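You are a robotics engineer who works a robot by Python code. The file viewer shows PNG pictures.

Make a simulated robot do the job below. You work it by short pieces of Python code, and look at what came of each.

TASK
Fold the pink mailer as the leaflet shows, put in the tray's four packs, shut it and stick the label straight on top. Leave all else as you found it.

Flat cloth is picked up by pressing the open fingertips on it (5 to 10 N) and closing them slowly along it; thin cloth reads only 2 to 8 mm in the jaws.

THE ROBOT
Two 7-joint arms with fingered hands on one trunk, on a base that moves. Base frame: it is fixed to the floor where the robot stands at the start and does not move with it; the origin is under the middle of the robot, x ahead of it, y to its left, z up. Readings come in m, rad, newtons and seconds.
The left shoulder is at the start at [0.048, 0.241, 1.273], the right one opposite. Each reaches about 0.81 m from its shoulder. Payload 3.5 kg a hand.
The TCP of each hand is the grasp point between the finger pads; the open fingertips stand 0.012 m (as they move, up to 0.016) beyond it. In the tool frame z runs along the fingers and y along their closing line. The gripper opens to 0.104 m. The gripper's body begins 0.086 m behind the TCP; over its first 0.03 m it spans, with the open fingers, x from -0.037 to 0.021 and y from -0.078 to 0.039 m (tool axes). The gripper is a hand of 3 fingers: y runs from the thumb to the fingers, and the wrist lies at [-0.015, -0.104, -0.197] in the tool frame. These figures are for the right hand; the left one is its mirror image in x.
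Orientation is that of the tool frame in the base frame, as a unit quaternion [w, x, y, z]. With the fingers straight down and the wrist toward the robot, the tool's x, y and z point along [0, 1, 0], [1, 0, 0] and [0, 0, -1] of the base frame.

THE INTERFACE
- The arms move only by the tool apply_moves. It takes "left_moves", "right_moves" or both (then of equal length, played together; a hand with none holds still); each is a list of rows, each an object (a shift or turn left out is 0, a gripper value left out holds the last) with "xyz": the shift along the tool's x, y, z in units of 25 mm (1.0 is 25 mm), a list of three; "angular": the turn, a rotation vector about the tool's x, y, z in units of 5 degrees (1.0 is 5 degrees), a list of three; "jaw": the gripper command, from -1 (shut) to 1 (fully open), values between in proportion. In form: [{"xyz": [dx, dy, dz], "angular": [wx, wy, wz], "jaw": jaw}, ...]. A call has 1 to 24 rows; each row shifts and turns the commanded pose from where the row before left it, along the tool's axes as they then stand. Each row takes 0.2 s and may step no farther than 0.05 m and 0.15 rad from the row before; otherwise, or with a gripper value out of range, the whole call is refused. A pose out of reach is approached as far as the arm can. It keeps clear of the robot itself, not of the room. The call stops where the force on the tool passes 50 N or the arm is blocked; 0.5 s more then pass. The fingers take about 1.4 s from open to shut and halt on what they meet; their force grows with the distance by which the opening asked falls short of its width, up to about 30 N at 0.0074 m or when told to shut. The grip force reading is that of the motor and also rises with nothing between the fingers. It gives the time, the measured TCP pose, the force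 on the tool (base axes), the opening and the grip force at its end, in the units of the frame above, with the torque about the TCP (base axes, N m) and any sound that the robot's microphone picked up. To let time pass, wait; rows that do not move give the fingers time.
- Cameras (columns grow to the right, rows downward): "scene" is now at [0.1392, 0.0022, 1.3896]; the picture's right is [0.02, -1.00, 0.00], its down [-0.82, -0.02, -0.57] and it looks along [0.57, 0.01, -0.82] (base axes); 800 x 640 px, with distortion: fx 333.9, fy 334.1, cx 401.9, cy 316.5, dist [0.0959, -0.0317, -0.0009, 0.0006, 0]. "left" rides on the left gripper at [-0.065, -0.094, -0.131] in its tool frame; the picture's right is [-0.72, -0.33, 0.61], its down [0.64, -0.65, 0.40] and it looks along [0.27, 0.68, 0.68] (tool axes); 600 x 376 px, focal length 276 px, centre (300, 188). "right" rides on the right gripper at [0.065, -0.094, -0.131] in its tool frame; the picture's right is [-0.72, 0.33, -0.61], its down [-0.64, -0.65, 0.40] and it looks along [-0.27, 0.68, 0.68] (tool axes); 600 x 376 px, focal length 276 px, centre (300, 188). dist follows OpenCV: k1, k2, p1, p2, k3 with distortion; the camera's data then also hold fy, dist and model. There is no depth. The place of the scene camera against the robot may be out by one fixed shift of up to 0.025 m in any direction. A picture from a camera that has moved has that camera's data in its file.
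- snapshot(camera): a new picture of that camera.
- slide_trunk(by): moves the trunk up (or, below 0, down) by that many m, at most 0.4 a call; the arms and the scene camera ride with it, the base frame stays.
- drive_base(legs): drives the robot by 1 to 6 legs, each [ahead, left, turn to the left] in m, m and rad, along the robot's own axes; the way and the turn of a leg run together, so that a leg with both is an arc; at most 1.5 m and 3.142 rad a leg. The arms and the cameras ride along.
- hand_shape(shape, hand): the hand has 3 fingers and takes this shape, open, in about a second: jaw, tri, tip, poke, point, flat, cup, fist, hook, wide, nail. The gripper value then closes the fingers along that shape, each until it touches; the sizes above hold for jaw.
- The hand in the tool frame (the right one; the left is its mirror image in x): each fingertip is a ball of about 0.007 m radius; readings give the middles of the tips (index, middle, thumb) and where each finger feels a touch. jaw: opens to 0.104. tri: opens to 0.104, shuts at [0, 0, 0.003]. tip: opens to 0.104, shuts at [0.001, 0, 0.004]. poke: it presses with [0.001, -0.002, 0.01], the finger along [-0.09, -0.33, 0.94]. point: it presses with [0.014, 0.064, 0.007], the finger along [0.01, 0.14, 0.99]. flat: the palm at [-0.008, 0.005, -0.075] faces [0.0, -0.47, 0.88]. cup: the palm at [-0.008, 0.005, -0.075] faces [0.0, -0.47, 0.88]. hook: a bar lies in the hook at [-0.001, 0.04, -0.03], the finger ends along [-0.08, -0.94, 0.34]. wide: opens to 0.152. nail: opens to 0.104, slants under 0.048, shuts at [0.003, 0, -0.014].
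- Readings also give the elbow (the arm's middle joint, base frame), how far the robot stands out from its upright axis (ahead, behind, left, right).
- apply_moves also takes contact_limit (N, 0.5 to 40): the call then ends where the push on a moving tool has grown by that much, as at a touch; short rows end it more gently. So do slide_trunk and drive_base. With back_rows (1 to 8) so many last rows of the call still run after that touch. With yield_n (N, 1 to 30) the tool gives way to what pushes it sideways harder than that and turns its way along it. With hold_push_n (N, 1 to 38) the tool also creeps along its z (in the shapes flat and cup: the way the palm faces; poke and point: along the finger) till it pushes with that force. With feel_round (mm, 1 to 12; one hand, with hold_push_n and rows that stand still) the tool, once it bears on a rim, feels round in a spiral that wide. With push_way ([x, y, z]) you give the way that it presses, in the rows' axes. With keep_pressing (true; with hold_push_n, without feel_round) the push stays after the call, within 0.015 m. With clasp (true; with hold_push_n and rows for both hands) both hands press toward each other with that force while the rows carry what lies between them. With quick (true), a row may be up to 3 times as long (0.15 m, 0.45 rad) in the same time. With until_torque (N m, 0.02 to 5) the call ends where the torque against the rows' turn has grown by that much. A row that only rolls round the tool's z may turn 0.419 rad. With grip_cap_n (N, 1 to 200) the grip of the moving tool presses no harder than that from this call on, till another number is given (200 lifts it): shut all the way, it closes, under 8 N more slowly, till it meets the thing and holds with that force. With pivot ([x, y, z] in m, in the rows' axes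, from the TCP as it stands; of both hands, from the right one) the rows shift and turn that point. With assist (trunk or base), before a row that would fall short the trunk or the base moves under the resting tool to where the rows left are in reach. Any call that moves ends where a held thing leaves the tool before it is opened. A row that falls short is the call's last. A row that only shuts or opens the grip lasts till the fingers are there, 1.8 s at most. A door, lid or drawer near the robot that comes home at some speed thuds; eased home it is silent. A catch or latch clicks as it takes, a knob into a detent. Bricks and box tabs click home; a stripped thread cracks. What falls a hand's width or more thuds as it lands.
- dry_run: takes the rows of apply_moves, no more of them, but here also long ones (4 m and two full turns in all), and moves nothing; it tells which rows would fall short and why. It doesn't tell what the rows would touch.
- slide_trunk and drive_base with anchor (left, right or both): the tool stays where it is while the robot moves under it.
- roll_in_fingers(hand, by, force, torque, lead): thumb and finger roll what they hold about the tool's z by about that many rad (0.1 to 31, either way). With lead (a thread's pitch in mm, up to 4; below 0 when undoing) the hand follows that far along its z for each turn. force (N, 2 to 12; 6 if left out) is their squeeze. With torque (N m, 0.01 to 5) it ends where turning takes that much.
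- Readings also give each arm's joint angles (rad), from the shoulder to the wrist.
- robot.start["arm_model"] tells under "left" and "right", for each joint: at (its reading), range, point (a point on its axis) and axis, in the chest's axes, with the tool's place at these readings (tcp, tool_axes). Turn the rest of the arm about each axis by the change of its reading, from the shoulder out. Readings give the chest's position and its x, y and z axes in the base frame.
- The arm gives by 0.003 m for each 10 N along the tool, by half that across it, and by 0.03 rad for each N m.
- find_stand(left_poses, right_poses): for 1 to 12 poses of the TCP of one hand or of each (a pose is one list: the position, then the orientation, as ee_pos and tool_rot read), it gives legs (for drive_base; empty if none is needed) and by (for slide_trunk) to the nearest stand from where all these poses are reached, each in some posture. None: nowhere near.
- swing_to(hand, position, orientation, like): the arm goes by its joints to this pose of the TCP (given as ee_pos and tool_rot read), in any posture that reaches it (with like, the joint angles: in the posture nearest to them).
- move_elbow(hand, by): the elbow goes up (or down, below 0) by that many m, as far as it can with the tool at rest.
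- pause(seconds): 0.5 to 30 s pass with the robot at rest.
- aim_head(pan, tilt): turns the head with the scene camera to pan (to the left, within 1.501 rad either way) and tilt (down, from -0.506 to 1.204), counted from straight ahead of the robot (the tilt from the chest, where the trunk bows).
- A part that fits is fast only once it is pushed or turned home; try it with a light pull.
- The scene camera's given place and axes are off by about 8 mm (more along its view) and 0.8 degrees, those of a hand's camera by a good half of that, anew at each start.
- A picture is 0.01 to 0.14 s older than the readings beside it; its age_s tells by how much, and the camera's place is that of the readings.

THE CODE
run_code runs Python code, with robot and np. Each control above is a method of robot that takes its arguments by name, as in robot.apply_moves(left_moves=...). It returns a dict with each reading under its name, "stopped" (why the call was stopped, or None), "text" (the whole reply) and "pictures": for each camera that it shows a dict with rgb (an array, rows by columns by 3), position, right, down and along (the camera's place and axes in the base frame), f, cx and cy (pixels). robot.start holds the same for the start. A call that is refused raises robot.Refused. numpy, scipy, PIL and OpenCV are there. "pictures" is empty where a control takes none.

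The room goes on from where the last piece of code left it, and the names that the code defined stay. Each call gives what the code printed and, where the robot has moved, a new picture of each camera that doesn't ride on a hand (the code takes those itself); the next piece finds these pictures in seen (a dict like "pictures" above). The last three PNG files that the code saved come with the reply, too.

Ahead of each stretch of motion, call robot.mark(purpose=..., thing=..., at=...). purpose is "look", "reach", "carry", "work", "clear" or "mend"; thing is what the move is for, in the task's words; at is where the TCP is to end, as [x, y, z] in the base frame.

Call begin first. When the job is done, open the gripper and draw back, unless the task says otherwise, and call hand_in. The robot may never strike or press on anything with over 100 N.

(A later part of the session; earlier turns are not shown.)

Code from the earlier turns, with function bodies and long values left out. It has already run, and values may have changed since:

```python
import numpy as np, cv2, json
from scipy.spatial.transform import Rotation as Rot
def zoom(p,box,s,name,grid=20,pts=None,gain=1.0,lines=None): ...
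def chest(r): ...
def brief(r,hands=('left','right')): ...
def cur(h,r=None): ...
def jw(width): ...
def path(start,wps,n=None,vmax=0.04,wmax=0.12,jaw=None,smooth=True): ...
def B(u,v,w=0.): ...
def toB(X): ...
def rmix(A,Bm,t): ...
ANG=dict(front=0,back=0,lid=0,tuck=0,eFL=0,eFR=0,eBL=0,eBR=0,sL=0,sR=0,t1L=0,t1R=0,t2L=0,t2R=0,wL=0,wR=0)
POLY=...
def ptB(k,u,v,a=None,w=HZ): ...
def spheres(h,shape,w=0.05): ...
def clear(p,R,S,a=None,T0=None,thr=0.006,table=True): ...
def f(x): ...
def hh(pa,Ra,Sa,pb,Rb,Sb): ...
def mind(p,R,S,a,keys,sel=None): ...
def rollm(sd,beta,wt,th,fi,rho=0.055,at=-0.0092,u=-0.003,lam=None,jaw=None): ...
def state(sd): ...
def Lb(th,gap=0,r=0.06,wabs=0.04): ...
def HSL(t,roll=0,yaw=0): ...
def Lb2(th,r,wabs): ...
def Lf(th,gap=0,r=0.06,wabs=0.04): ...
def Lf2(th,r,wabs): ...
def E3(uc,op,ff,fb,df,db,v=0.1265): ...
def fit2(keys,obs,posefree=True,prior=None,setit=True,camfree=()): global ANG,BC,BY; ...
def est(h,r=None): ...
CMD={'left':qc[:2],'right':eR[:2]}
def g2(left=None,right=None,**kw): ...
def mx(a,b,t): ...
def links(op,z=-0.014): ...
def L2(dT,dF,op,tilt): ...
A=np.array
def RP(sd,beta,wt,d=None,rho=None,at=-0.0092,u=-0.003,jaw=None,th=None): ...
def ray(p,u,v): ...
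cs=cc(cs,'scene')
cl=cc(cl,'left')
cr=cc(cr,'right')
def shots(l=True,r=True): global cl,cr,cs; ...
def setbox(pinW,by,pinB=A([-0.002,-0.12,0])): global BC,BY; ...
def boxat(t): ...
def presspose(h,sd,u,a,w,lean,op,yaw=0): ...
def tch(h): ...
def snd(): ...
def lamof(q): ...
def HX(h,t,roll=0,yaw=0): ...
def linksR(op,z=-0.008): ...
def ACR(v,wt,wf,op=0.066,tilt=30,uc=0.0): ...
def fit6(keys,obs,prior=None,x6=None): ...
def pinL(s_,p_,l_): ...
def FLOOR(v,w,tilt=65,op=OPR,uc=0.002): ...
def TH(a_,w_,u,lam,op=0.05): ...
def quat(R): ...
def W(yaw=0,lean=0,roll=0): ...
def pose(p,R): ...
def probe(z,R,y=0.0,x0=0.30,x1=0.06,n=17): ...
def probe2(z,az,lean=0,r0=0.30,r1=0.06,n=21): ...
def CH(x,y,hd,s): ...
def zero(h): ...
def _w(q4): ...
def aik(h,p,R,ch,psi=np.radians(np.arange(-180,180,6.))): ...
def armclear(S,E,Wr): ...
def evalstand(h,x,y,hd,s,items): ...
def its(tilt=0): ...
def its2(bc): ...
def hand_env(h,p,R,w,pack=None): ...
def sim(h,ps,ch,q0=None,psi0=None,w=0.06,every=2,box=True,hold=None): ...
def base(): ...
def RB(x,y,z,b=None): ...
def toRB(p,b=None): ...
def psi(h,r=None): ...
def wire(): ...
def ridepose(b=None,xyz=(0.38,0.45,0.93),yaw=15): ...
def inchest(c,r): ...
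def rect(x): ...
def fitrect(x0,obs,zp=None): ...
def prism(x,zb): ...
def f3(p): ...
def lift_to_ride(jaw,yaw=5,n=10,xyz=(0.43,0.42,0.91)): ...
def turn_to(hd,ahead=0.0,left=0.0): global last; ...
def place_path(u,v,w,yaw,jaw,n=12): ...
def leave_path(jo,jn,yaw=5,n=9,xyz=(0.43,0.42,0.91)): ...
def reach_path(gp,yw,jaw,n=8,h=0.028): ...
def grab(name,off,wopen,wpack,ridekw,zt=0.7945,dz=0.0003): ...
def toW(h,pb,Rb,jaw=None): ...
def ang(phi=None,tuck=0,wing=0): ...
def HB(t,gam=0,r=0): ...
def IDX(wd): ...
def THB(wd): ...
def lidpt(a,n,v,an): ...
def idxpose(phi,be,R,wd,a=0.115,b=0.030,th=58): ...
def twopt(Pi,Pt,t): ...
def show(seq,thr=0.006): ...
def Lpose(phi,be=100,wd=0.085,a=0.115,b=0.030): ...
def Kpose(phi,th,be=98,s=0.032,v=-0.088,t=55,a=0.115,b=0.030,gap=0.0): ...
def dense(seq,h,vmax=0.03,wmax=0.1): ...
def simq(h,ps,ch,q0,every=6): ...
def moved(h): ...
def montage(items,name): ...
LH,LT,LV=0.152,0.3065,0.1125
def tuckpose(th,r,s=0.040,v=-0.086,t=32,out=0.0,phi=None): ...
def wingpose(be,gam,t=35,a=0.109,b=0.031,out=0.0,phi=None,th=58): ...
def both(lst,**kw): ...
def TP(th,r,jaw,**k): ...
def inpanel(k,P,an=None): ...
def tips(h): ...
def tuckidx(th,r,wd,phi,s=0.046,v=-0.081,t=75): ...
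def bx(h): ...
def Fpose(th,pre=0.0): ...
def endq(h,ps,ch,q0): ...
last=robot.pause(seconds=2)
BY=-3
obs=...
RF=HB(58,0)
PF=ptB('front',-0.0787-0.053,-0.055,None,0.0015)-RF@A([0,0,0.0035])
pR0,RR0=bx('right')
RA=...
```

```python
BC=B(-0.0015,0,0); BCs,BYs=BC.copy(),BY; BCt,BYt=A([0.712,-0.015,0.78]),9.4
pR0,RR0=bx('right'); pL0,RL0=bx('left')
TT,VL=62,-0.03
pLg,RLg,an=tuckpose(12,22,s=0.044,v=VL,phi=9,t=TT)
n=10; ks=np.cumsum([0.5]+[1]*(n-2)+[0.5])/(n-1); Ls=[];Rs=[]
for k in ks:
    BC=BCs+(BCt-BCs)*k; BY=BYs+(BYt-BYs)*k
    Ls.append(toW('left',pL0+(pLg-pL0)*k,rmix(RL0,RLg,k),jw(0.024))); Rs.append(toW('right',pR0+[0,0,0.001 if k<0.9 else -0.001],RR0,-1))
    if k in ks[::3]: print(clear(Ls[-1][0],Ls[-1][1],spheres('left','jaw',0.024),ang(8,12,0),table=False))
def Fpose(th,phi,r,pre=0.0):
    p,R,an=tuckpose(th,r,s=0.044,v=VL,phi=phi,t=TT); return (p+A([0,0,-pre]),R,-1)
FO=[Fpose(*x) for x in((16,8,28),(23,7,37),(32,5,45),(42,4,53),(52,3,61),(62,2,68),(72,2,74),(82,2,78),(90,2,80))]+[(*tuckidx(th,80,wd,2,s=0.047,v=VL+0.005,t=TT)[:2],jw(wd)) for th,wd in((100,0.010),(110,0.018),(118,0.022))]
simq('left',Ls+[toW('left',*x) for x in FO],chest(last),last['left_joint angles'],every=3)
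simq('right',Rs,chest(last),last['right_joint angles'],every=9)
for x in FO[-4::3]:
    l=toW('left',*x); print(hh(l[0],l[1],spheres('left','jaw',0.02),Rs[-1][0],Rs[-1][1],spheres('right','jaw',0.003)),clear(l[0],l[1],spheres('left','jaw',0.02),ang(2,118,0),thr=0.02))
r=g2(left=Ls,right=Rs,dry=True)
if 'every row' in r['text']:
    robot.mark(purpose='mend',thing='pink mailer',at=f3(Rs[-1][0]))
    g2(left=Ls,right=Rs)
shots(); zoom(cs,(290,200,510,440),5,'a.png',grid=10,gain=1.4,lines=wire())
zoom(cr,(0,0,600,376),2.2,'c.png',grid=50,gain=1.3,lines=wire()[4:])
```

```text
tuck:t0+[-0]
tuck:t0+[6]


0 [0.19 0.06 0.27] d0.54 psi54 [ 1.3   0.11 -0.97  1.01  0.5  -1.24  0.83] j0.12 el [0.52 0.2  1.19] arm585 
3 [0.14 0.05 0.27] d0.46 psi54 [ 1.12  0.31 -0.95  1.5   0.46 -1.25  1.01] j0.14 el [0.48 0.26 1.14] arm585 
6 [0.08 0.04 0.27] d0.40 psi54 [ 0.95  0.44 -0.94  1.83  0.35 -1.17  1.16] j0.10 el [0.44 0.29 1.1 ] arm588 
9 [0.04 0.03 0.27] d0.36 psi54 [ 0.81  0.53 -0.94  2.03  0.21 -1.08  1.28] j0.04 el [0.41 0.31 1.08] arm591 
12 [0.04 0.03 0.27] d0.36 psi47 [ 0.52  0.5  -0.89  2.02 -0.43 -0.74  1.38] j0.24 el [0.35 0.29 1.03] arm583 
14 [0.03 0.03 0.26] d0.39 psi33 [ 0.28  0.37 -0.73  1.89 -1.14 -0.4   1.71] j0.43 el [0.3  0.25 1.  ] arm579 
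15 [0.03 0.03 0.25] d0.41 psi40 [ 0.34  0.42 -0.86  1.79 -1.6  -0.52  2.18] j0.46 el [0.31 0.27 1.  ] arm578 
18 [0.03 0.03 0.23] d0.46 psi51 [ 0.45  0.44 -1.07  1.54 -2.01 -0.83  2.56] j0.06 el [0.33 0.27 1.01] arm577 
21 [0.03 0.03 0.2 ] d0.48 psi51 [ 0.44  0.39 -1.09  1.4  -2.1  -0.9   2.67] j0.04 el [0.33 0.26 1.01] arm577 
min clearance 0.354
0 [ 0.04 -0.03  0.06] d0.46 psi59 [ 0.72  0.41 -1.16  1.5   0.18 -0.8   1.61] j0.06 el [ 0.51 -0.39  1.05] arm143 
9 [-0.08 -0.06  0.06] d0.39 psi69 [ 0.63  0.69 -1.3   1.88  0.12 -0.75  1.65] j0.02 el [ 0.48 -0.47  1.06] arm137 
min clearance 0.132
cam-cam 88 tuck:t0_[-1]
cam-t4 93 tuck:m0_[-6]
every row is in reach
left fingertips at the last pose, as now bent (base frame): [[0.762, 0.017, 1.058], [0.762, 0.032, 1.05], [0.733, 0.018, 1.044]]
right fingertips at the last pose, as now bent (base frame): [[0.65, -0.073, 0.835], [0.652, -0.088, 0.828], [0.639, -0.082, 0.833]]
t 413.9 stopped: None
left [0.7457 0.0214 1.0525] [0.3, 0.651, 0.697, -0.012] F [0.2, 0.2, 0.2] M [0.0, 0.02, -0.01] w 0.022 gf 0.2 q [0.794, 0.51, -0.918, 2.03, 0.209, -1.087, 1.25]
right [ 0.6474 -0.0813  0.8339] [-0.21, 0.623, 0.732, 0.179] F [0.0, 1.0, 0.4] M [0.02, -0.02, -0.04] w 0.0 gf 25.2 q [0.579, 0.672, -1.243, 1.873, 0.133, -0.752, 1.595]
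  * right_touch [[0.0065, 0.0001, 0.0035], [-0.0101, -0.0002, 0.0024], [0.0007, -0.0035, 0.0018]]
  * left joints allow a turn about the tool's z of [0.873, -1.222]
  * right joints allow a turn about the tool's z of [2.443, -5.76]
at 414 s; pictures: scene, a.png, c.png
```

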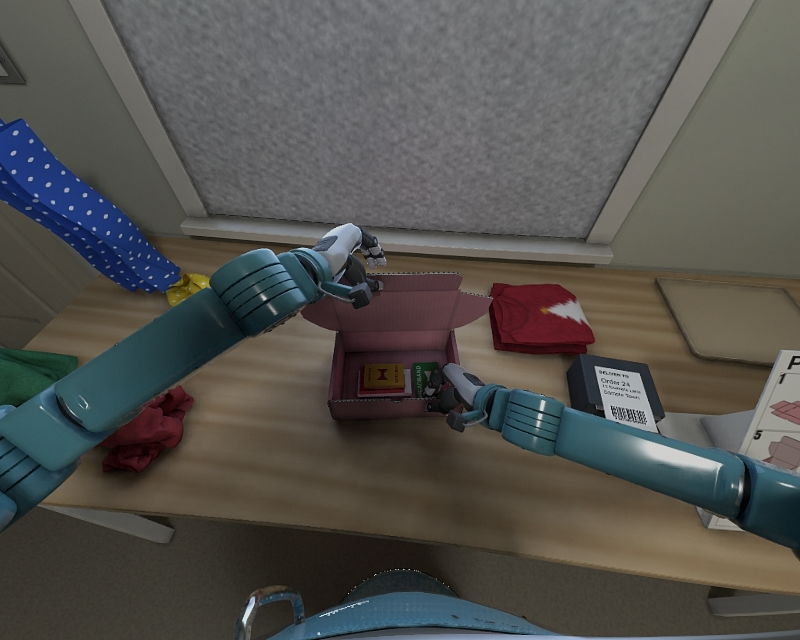

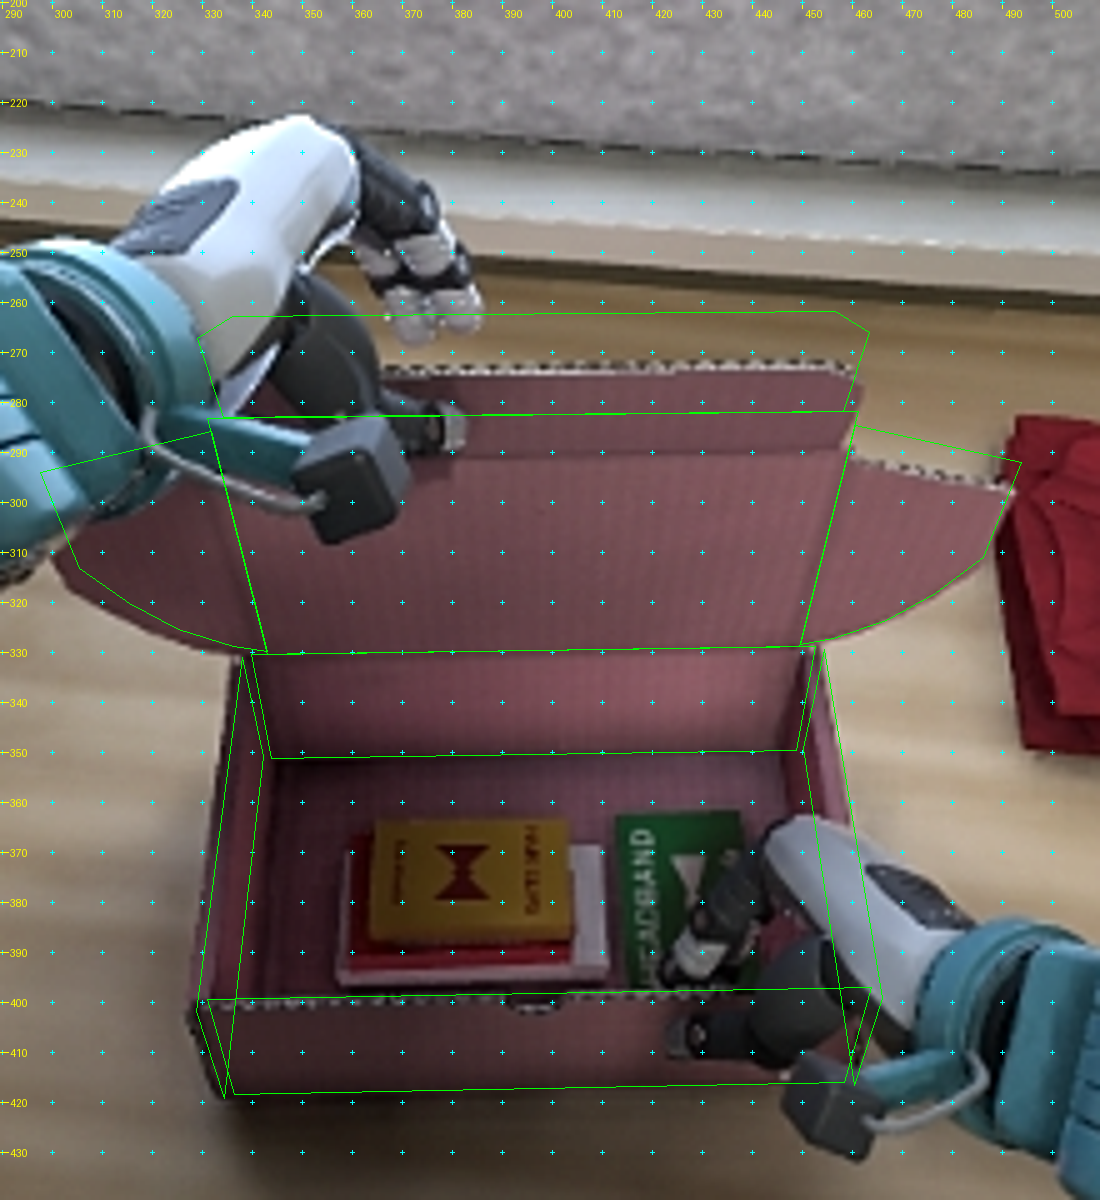

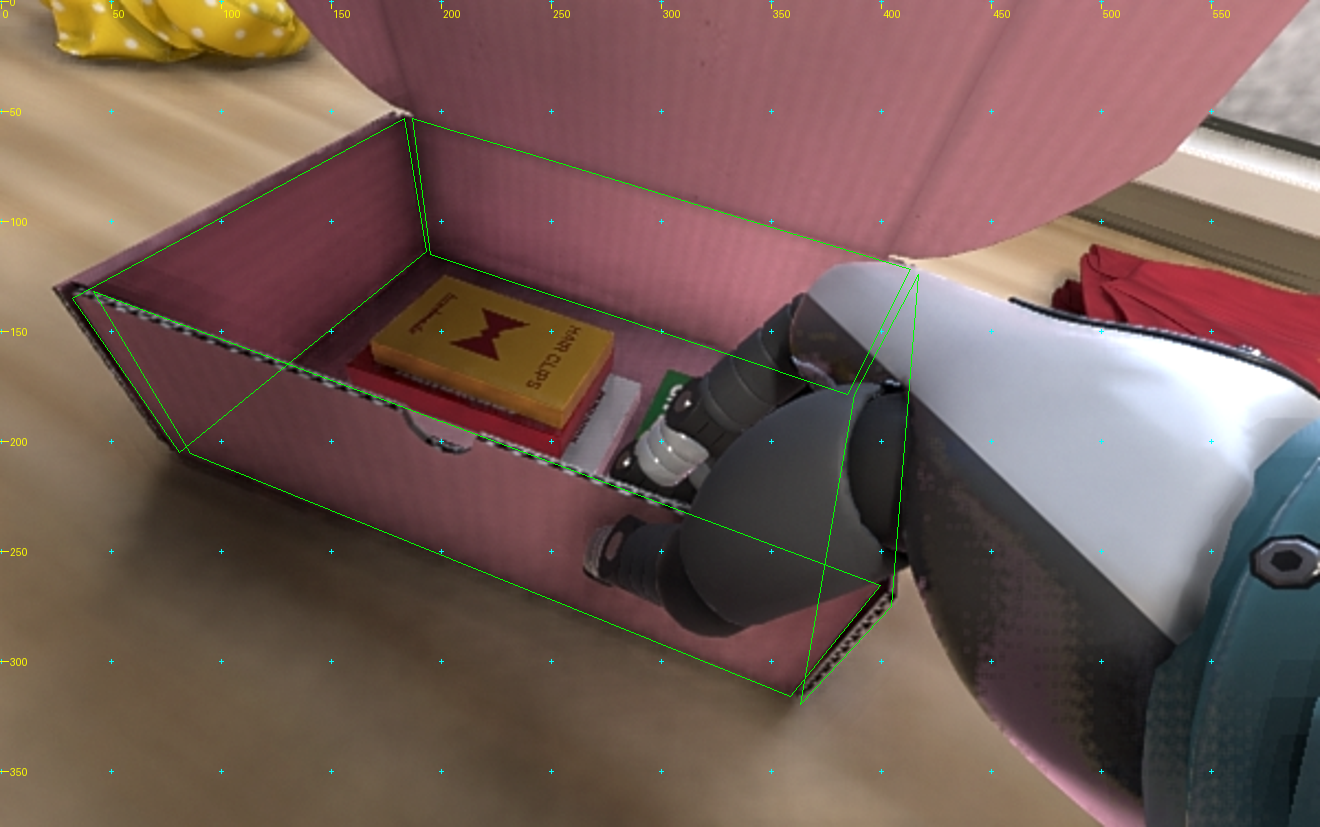

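```python
BC=B(0,0.003,0)
FO=[Fpose(*x) for x in((16,8,28),(23,7,37),(32,5,45),(42,4,53),(52,3,61),(62,2,68),(72,2,74),(82,2,78),(90,2,80))]
p0=tuckpose(12,22,s=0.044,v=VL,phi=10,t=TT)
st=(p0[0],p0[1],-1)
def sub(lst,start,wmax=0.11):
    out=[];prev=start
    for x in lst:
        m=int(np.ceil(np.linalg.norm(Rot.from_matrix(prev[1].T@x[1]).as_rotvec())/wmax)) or 1
        out+=[(prev[0]+(x[0]-prev[0])*(i+1)/m,rmix(prev[1],x[1],(i+1)/m),x[2]) for i in range(m)]; prev=x
    return out
robot.mark(purpose='work',thing="mailer's tuck flap",at=f3(toW('left',*FO[-1])[0]))
g2(left=[toW('left',*x) for x in [st,st,st]+sub(FO[:6],st,0.14)],grip_cap_n=28)
shots(); zoom(cs,(290,200,510,440),5,'a.png',grid=10,gain=1.4)
zoom(cl,(0,0,600,376),2.2,'b.png',grid=50,gain=1.3)
```

```text
t 416.5 stopped: None
left [0.7368 0.0213 1.0337] [0.508, 0.621, 0.523, 0.286] F [-3.0, -1.1, 10.3] M [-0.03, 0.03, 0.04] w 0.0001 gf 27.8 q [0.213, 0.305, -0.665, 1.798, -1.806, -0.339, 2.251]
Traceback (most recent call last):
  File "code267", line 12, in <module>
    g2(left=[toW('left',*x) for x in [st,st,st]+sub(FO[:6],st,0.14)],grip_cap_n=28)
    ~~^^^^^^^^^^^^^^^^^^^^^^^^^^^^^^^^^^^^^^^^^^^^^^^^^^^^^^^^^^^^^^^^^^^^^^^^^^^^^
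  File "code137", line 5, in g2
    r=go(left=left,right=right,start=st,**kw)
  File "code14", line 50, in go
    if not quiet: brief(r,[h for h in('left','right') if h+'_moves' in a])
                  ~~~~~^^^^^^^^^^^^^^^^^^^^^^^^^^^^^^^^^^^^^^^^^^^^^^^^^^^
  File "code12", line 8, in brief
    known=set(st.keys())
              ^^^^^^^
AttributeError: 'tuple' object has no attribute 'keys'
at 416 s; pictures: scene
```

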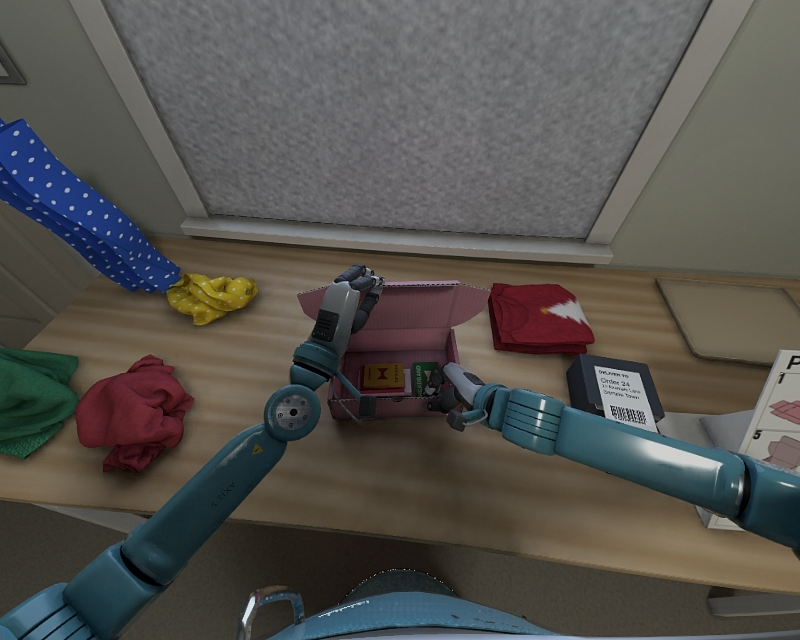

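```python
st=robot.start
CMD['left']=toW('left',*FO[5])[:2]
brief(last,['left','right']); print(last['left_fingertips'])
shots(); zoom(cs,(290,240,510,440),5,'a.png',grid=10,gain=1.4)
zoom(cl,(0,0,600,376),2.2,'b.png',grid=50,gain=1.4)
zoom(cr,(0,0,600,376),2.2,'c.png',grid=50,gain=1.4)
```

```text
t 416.5 stopped: None
left [0.7368 0.0213 1.0337] [0.508, 0.621, 0.523, 0.286] F [-3.0, -1.1, 10.3] M [-0.03, 0.03, 0.04] w 0.0001 gf 27.8 q [0.213, 0.305, -0.665, 1.798, -1.806, -0.339, 2.251]
right [ 0.6472 -0.0816  0.8358] [-0.209, 0.623, 0.732, 0.18] F [3.8, 1.3, 1.3] M [-0.02, -0.04, -0.02] w 0.0 gf 24.5 q [0.581, 0.672, -1.243, 1.871, 0.133, -0.752, 1.595]
  * left_touch [[-0.0059, 0.0041, 0.0048], [0.01, 0.0021, 0.0023], [-0.001, 0.0003, 0.0032]]
  * right_touch [[0.0072, 0.0003, 0.0042], [-0.0097, 0.0006, 0.0022], [0.0011, -0.0027, 0.0014]]
  * left joints allow a turn about the tool's z of [2.793, -0.524]
[[-0.006, 0.0069, 0.0048], [0.0114, 0.006, 0.0024], [-0.0009, -0.0037, 0.002]]
at 416 s; pictures: a.png, b.png, c.png
```

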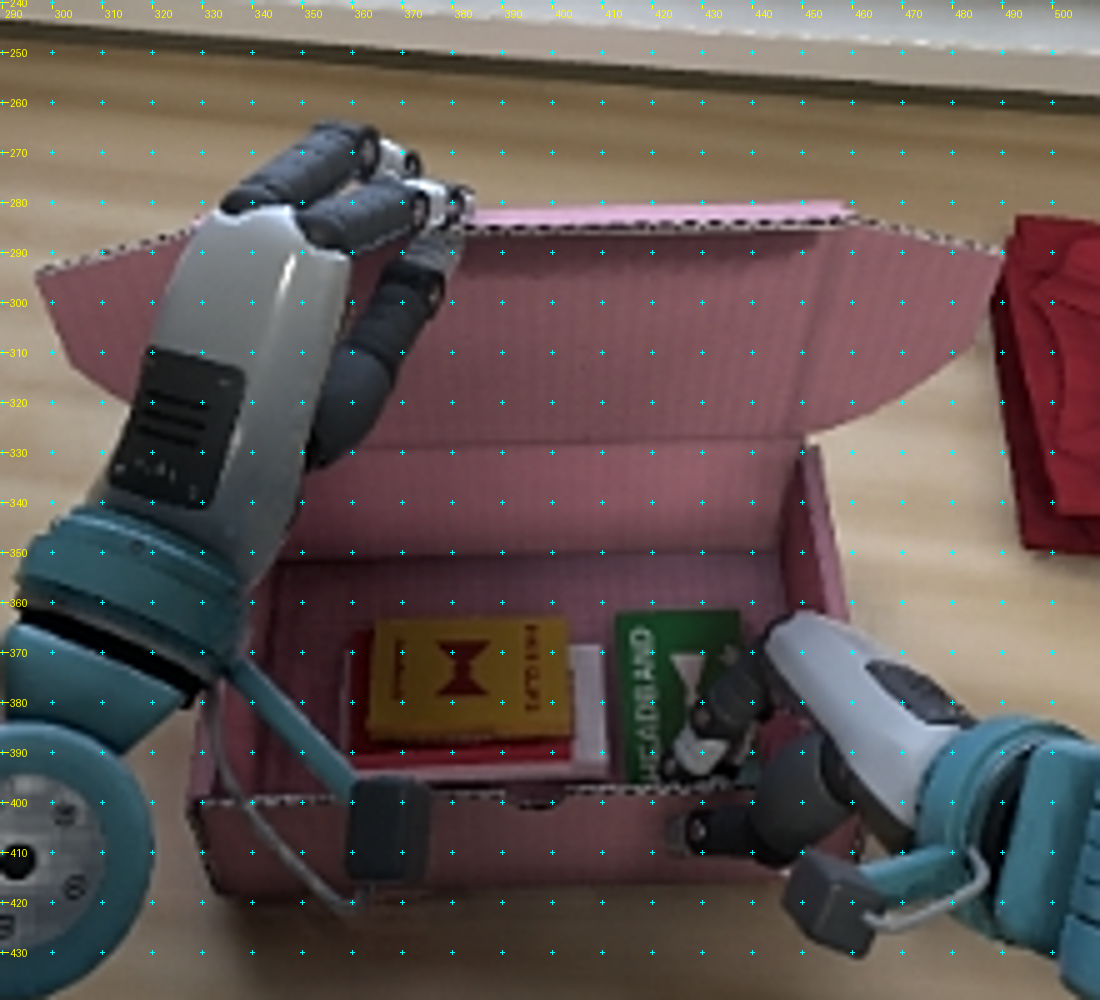

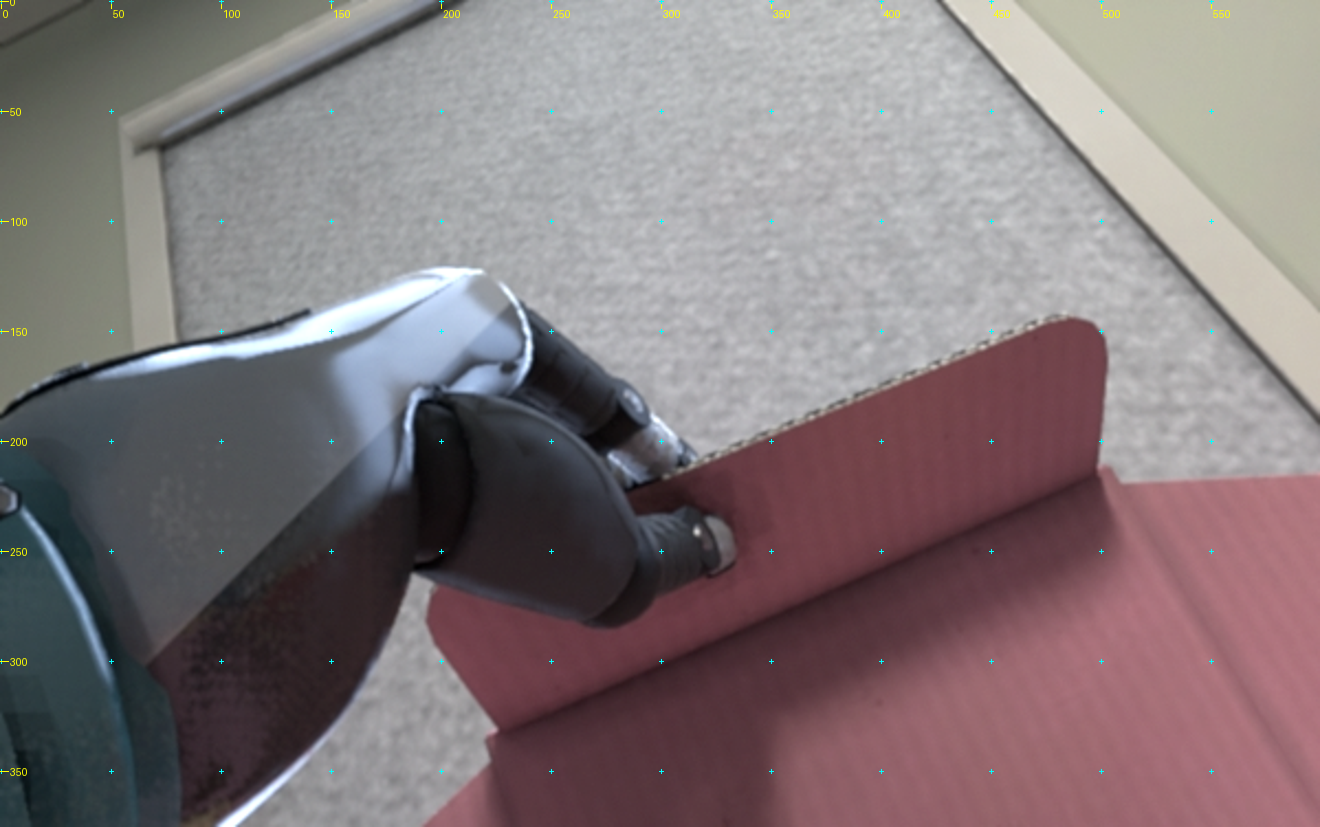

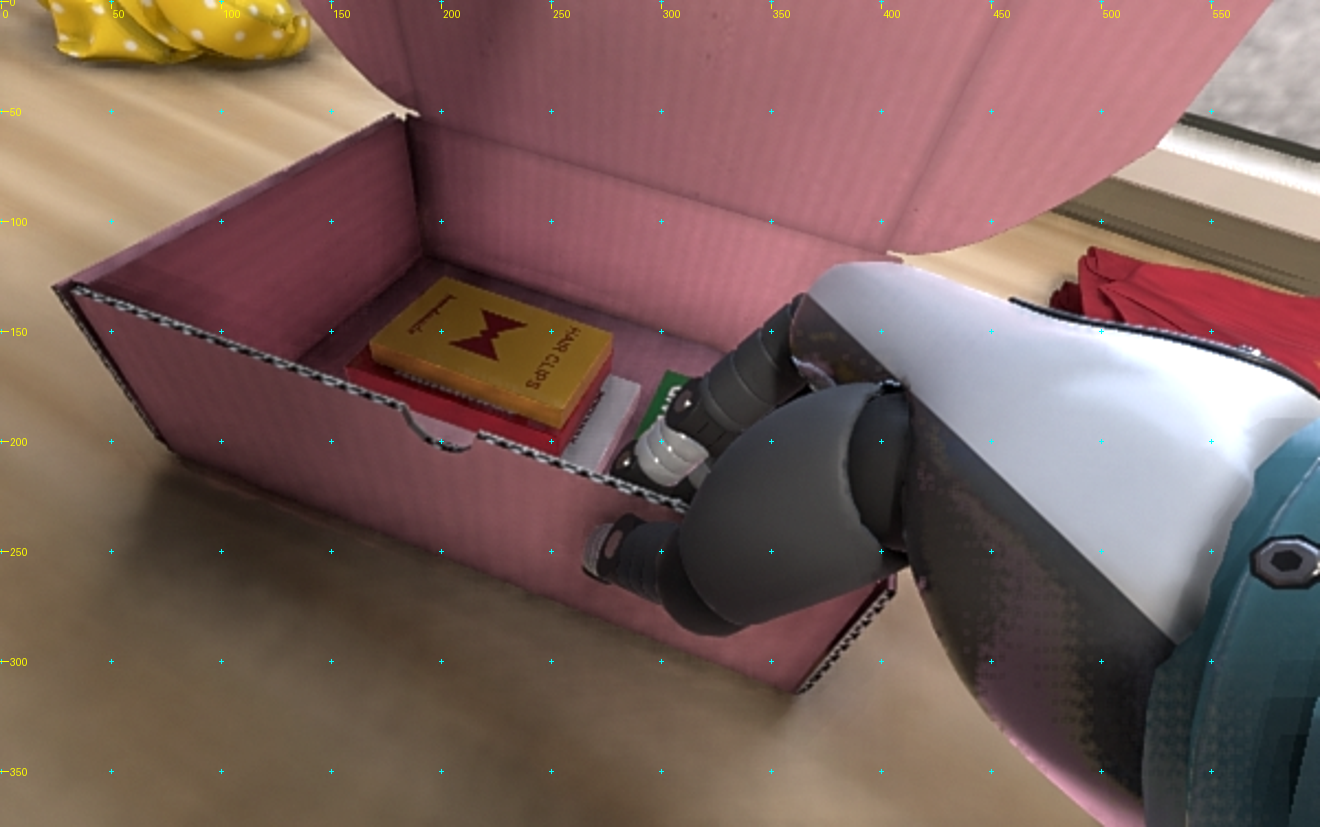

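```python
import inspect
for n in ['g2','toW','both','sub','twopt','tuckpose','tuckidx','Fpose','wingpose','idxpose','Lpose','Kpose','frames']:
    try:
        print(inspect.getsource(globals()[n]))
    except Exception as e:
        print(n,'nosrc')
print(ANG, BC, BY)
print({k:np.round(v,4).tolist() for k,v in POLY.items() if k in('lid','tuck','wR','wL','front','sR','back')})
shots()
zoom(cs,(250,140,550,460),3,'a.png',gain=1.0)
zoom(cl,(0,0,600,376),1.6,'b.png',grid=50)
zoom(cr,(0,0,600,376),1.6,'c.png',grid=50)
```

```text
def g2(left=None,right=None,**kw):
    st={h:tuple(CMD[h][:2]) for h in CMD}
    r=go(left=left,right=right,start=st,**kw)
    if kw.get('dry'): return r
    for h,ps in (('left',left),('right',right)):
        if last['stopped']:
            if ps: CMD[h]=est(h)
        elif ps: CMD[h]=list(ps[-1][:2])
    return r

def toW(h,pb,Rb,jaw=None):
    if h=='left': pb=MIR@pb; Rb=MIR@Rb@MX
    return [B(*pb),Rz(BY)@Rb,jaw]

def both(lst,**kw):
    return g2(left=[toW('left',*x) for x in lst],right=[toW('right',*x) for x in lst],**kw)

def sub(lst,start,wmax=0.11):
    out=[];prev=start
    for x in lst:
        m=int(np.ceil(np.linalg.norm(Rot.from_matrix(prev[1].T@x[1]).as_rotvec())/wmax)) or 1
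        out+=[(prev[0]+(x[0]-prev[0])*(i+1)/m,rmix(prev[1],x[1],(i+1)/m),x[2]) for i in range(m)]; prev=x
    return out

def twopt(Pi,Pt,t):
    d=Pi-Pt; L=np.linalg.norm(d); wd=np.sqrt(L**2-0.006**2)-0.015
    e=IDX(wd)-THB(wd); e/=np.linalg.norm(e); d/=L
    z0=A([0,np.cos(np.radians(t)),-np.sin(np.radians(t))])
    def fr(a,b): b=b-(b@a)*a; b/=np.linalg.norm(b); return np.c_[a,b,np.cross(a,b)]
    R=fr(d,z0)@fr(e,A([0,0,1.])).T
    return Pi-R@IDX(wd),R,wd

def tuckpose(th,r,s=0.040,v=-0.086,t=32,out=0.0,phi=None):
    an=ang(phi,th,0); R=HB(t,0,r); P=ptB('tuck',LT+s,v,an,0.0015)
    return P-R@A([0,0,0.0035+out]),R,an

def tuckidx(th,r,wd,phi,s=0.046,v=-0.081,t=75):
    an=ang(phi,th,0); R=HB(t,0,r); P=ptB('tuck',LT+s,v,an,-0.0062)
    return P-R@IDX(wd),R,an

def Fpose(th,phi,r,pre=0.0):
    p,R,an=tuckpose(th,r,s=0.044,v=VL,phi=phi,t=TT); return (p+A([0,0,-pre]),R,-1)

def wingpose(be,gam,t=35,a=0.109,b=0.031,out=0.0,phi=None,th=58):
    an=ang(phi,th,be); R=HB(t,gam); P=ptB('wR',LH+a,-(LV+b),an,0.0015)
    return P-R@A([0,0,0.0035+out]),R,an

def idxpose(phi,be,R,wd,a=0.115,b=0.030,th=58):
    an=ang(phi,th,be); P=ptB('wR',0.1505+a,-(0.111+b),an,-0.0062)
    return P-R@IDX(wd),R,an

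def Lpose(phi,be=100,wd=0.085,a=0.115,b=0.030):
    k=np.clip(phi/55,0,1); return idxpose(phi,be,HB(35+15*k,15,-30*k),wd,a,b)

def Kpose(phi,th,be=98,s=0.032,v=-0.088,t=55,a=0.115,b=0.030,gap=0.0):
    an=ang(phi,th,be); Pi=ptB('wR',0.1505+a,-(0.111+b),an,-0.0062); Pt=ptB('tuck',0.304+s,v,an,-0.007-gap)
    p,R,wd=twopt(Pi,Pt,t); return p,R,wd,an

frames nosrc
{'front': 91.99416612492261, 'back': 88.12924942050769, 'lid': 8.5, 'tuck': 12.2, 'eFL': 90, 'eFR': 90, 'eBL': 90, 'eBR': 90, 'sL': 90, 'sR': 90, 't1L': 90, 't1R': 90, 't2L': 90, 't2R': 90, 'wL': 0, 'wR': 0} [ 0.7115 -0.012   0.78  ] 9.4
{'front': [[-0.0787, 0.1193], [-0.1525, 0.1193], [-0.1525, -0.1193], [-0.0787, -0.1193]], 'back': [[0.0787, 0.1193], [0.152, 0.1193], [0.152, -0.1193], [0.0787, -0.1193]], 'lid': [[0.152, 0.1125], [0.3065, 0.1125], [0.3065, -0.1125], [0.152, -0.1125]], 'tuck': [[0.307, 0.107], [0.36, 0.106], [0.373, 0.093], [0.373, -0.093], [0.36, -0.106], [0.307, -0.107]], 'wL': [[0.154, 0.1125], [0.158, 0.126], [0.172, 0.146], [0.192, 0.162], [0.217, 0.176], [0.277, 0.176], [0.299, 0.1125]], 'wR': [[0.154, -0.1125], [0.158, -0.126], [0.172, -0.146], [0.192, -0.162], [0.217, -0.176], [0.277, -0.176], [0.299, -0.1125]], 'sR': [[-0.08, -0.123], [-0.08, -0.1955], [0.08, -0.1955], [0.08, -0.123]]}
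at 416 s; pictures: a.png, b.png, c.png
```

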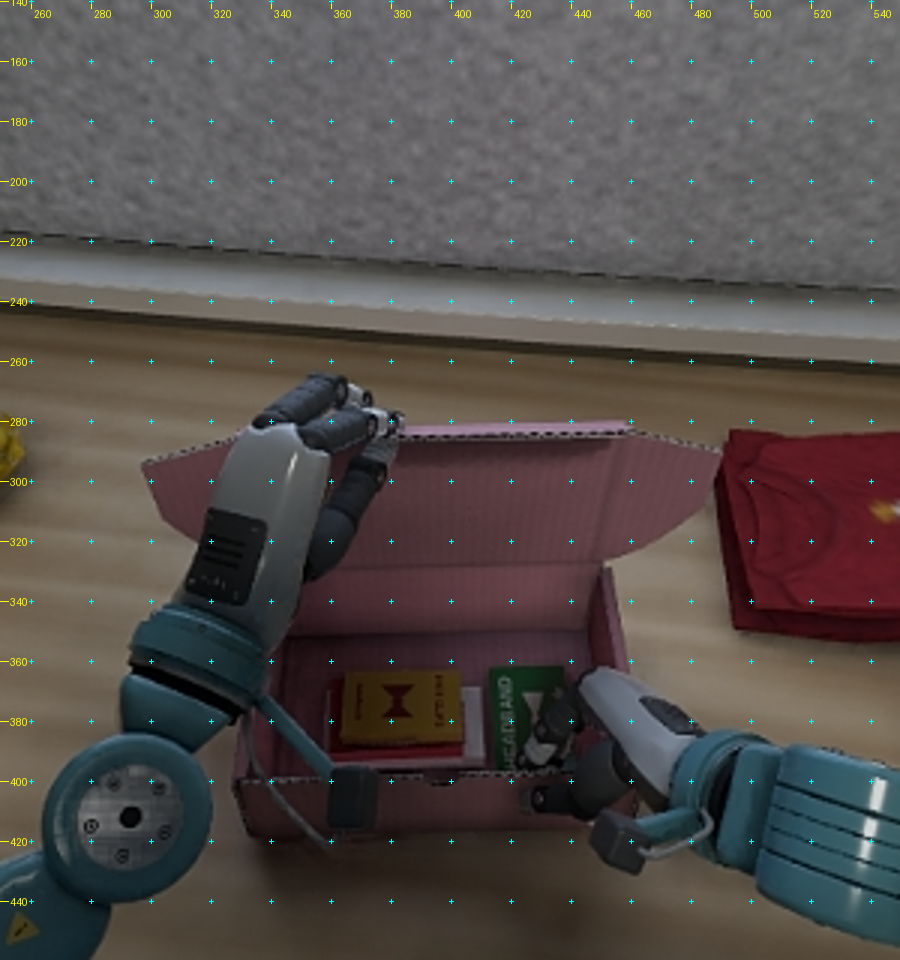

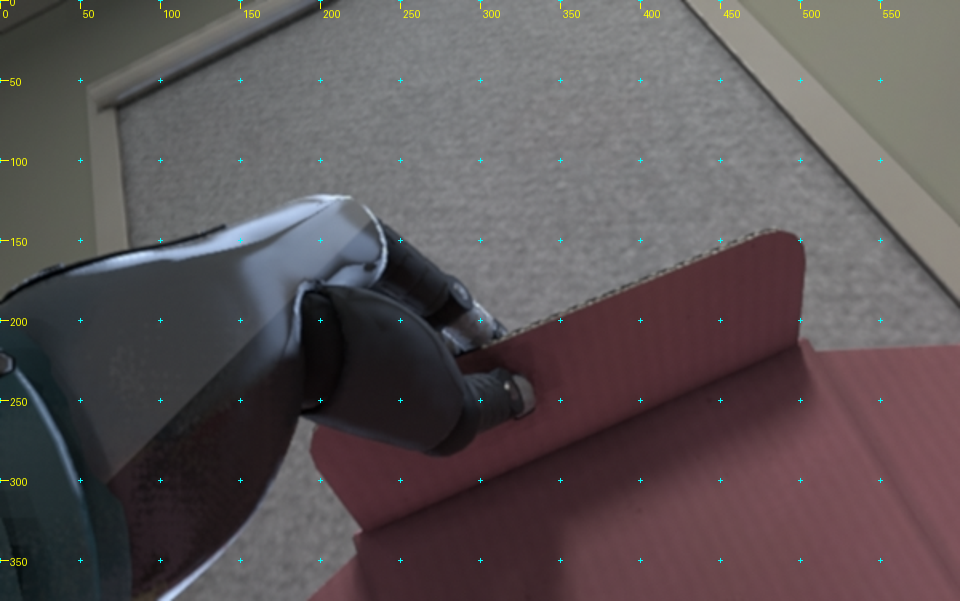

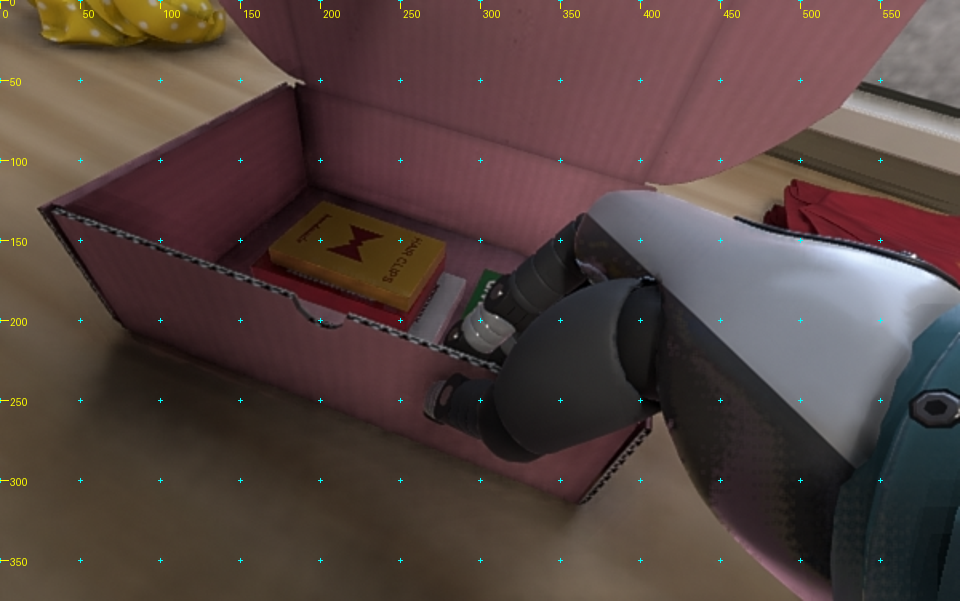

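```python
print(len(FO),[ (x[0].round(3)) for x in FO[5:]])
for th,phi,r in [(62,2,68),(72,2,74),(82,2,78),(90,2,80),(100,2,84),(110,2,88)]:
    p,R,an=tuckpose(th,r,s=0.044,v=VL,phi=phi,t=TT); w=toW('left',p,R)
    print(th,r,p.round(3),R.round(2).T.tolist(),clear(w[0],w[1],spheres('left','jaw',0.003),an,thr=0.008,table=False))
for th,wd in [(100,0.010),(110,0.018),(118,0.022),(125,0.026)]:
    p,R,an=tuckidx(th,80,wd,2,s=0.047,v=VL+0.005,t=TT); w=toW('left',p,R)
    print(th,wd,p.round(3),clear(w[0],w[1],spheres('left','jaw',wd),an,thr=0.008,table=False))
brief(last)
```

```text
9 [array([ 0.034, -0.032,  0.251]), array([ 0.031, -0.032,  0.243]), array([ 0.029, -0.032,  0.235]), array([ 0.029, -0.032,  0.229])]
62 68 [ 0.034 -0.032  0.251] [[-0.44, 0.88, 0.18], [0.37, 0.0, 0.93], [0.82, 0.47, -0.33]] tuck:i0_[1]
72 74 [ 0.031 -0.032  0.243] [[-0.45, 0.88, 0.13], [0.28, 0.0, 0.96], [0.85, 0.47, -0.24]] tuck:m0_[1]
82 78 [ 0.029 -0.032  0.235] [[-0.46, 0.88, 0.1], [0.21, 0.0, 0.98], [0.86, 0.47, -0.18]] tuck:m0_[0]
90 80 [ 0.029 -0.032  0.229] [[-0.46, 0.88, 0.08], [0.17, 0.0, 0.98], [0.87, 0.47, -0.15]] tuck:m0_[-1]
100 84 [ 0.029 -0.032  0.221] [[-0.47, 0.88, 0.05], [0.1, 0.0, 0.99], [0.88, 0.47, -0.09]] tuck:m0_[-1]
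110 88 [ 0.032 -0.032  0.214] [[-0.47, 0.88, 0.02], [0.03, 0.0, 1.0], [0.88, 0.47, -0.03]] tuck:m0_[-2]
100 0.01 [ 0.025 -0.032  0.216] tuck:m0_[-3]
110 0.018 [ 0.026 -0.032  0.204] tuck:m0_[-4]
118 0.022 [ 0.027 -0.032  0.196] tuck:m0_[-5]
125 0.026 [ 0.029 -0.032  0.188] tuck:m0_[-6]
t 416.5 stopped: None
left [0.7368 0.0213 1.0337] [0.508, 0.621, 0.523, 0.286] F [-3.0, -1.1, 10.3] M [-0.03, 0.03, 0.04] w 0.0001 gf 27.8 q [0.213, 0.305, -0.665, 1.798, -1.806, -0.339, 2.251]
right [ 0.6472 -0.0816  0.8358] [-0.209, 0.623, 0.732, 0.18] F [3.8, 1.3, 1.3] M [-0.02, -0.04, -0.02] w 0.0 gf 24.5 q [0.581, 0.672, -1.243, 1.871, 0.133, -0.752, 1.595]
  * left_touch [[-0.0059, 0.0041, 0.0048], [0.01, 0.0021, 0.0023], [-0.001, 0.0003, 0.0032]]
  * right_touch [[0.0072, 0.0003, 0.0042], [-0.0097, 0.0006, 0.0022], [0.0011, -0.0027, 0.0014]]
  * left joints allow a turn about the tool's z of [2.793, -0.524]
at 416 s; pictures: none, as the robot has not moved
```

```python
lst=sub(FO[6:],FO[5],0.09)
ps=[toW('left',*x) for x in lst]
robot.mark(purpose='work',thing="mailer's tuck flap",at=ps[-1][0].tolist())
r=g2(left=ps); brief(last)
shots()
ANG.update(tuck=82,lid=6)
zoom(cs,(250,200,550,460),3,'a.png',gain=1.3,lines=wire())
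zoom(cl,(0,0,600,376),1.6,'b.png',grid=50,gain=1.3,lines=wire())
zoom(cr,(0,0,600,376),1.6,'c.png',grid=50,gain=1.3,lines=wire())
```

```text
t 417.8 stopped: None
left [0.7338 0.0212 1.012 ] [0.546, 0.597, 0.464, 0.361] F [-2.8, 0.6, 6.3] M [-0.03, -0.09, 0.03] w 0.0001 gf 28.2 q [0.363, 0.387, -0.932, 1.546, -2.159, -0.752, 2.63]
  * left_touch [[-0.006, 0.0028, 0.0051], [0.0111, 0.002, 0.0033], [-0.0008, -0.001, 0.0019]]
  * right_touch [[0.0072, 0.001, 0.0041], [-0.0101, -0.0005, 0.002], [0.0012, -0.0027, 0.0022]]
  * left joints allow a turn about the tool's z of [4.887, -1.222]
t 417.8 stopped: None
left [0.7338 0.0212 1.012 ] [0.546, 0.597, 0.464, 0.361] F [-2.8, 0.6, 6.3] M [-0.03, -0.09, 0.03] w 0.0001 gf 28.2 q [0.363, 0.387, -0.932, 1.546, -2.159, -0.752, 2.63]
right [ 0.6471 -0.0815  0.8353] [-0.209, 0.623, 0.732, 0.178] F [1.6, -0.2, 0.5] M [0.02, 0.02, -0.01] w 0.0 gf 24.8 q [0.581, 0.672, -1.244, 1.869, 0.133, -0.752, 1.595]
  * left_touch [[-0.006, 0.0028, 0.0051], [0.0111, 0.002, 0.0033], [-0.0008, -0.001, 0.0019]]
  * right_touch [[0.0072, 0.001, 0.0041], [-0.0101, -0.0005, 0.002], [0.0012, -0.0027, 0.0022]]
  * left joints allow a turn about the tool's z of [4.887, -1.222]
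at 418 s; pictures: scene, a.png, b.png, c.png
```

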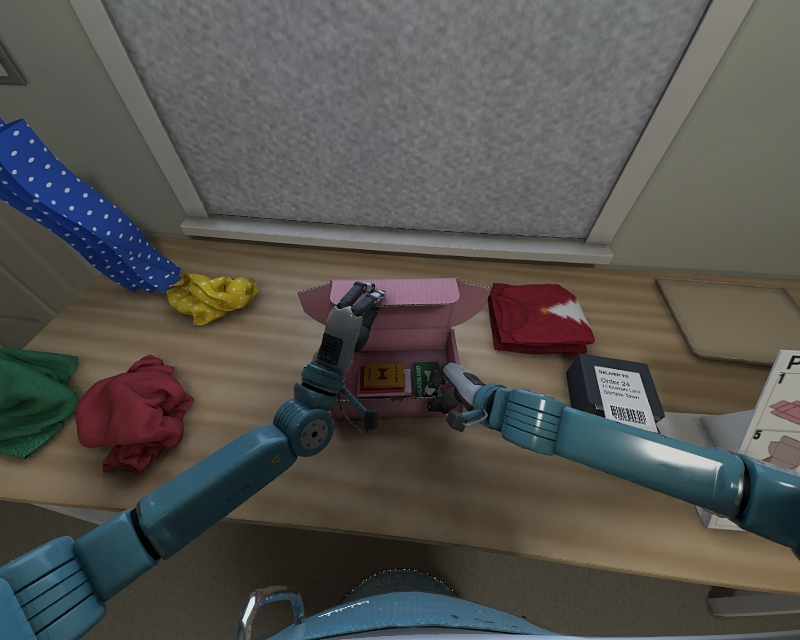

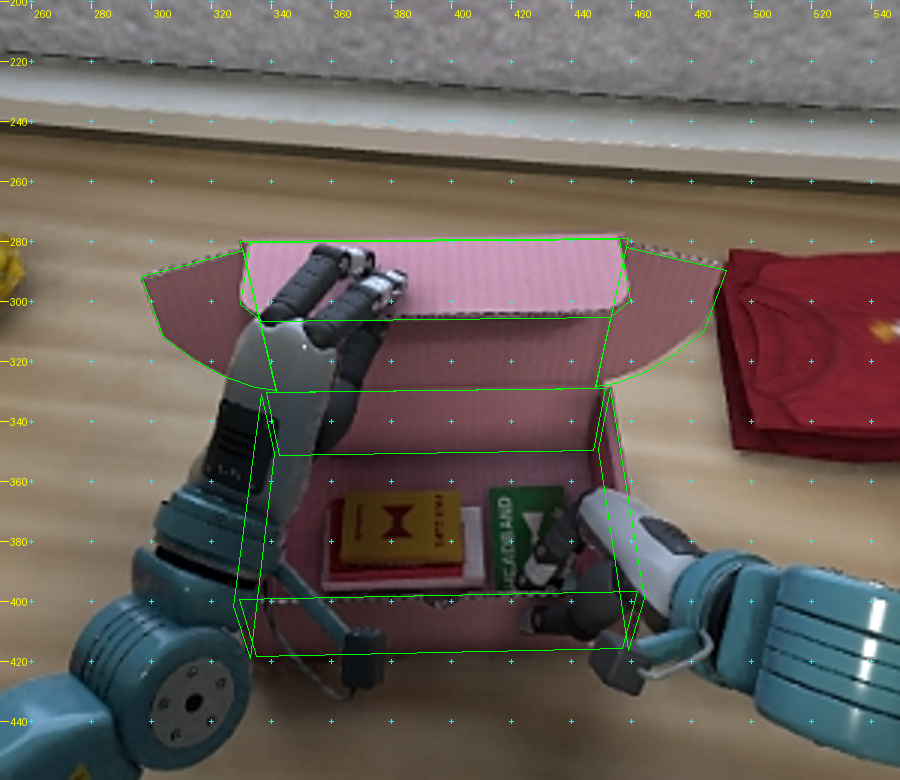

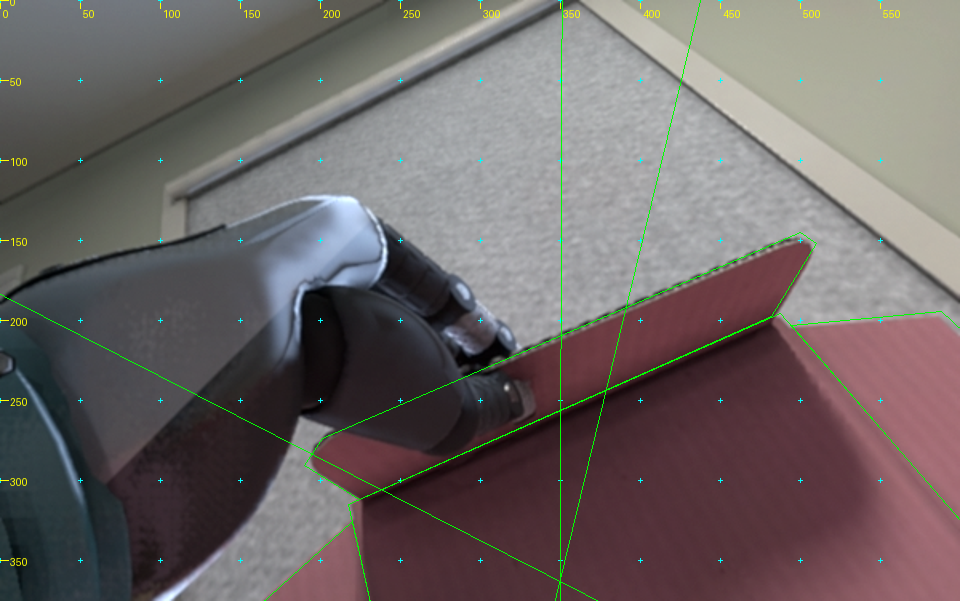

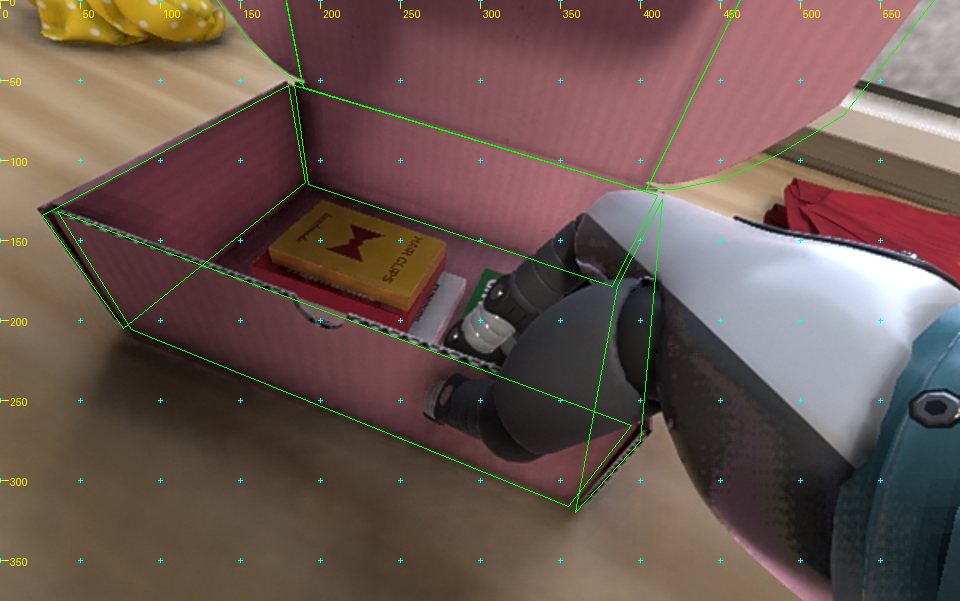

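```python
lst=[]
for th,wd in [(100,0.010),(110,0.018),(118,0.022),(123,0.025)]:
    p,R,an=tuckidx(th,80,wd,2,s=0.046,v=VL+0.005,t=TT); lst.append((p,R,jw(wd)))
lst=[lst[0]]+lst
ps=[toW('left',*x) for x in lst]
robot.mark(purpose='work',thing="mailer's tuck flap",at=ps[-1][0].tolist())
r=g2(left=ps); brief(last,['right'])
shots()
ANG.update(tuck=115,lid=5)
zoom(cs,(250,200,550,460),3,'a.png',gain=1.3,lines=wire())
zoom(cl,(0,0,600,376),1.6,'b.png',grid=50,gain=1.3,lines=wire())
zoom(cr,(0,0,600,376),1.6,'c.png',grid=50,gain=1.3,lines=wire())
```

```text
t 419.4 stopped: None
left [0.7328 0.021  0.9739] [0.548, 0.597, 0.463, 0.36] F [-1.3, -2.5, 4.5] M [0.1, -0.17, -0.07] w 0.0333 gf 0.1 q [0.391, 0.36, -1.007, 1.375, -2.218, -0.88, 2.738]
  * left_touch [None, [0.0146, 0.026, 0.0122], None]
  * right_touch [[0.0072, -0.0001, 0.0046], [-0.0103, 0.0005, 0.0018], [0.0006, -0.0029, 0.0019]]
  * left joints allow a turn about the tool's z of [4.712, -1.222]
t 419.4 stopped: None
right [ 0.6475 -0.0812  0.8351] [-0.21, 0.623, 0.732, 0.179] F [1.7, 0.7, 0.2] M [0.02, -0.03, -0.05] w 0.0 gf 24.9 q [0.581, 0.672, -1.243, 1.869, 0.133, -0.75, 1.595]
  * left_touch [None, [0.0146, 0.026, 0.0122], None]
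  * right_touch [[0.0072, -0.0001, 0.0046], [-0.0103, 0.0005, 0.0018], [0.0006, -0.0029, 0.0019]]
  * left joints allow a turn about the tool's z of [4.712, -1.222]
at 421 s; pictures: scene, a.png, b.png, c.png
```

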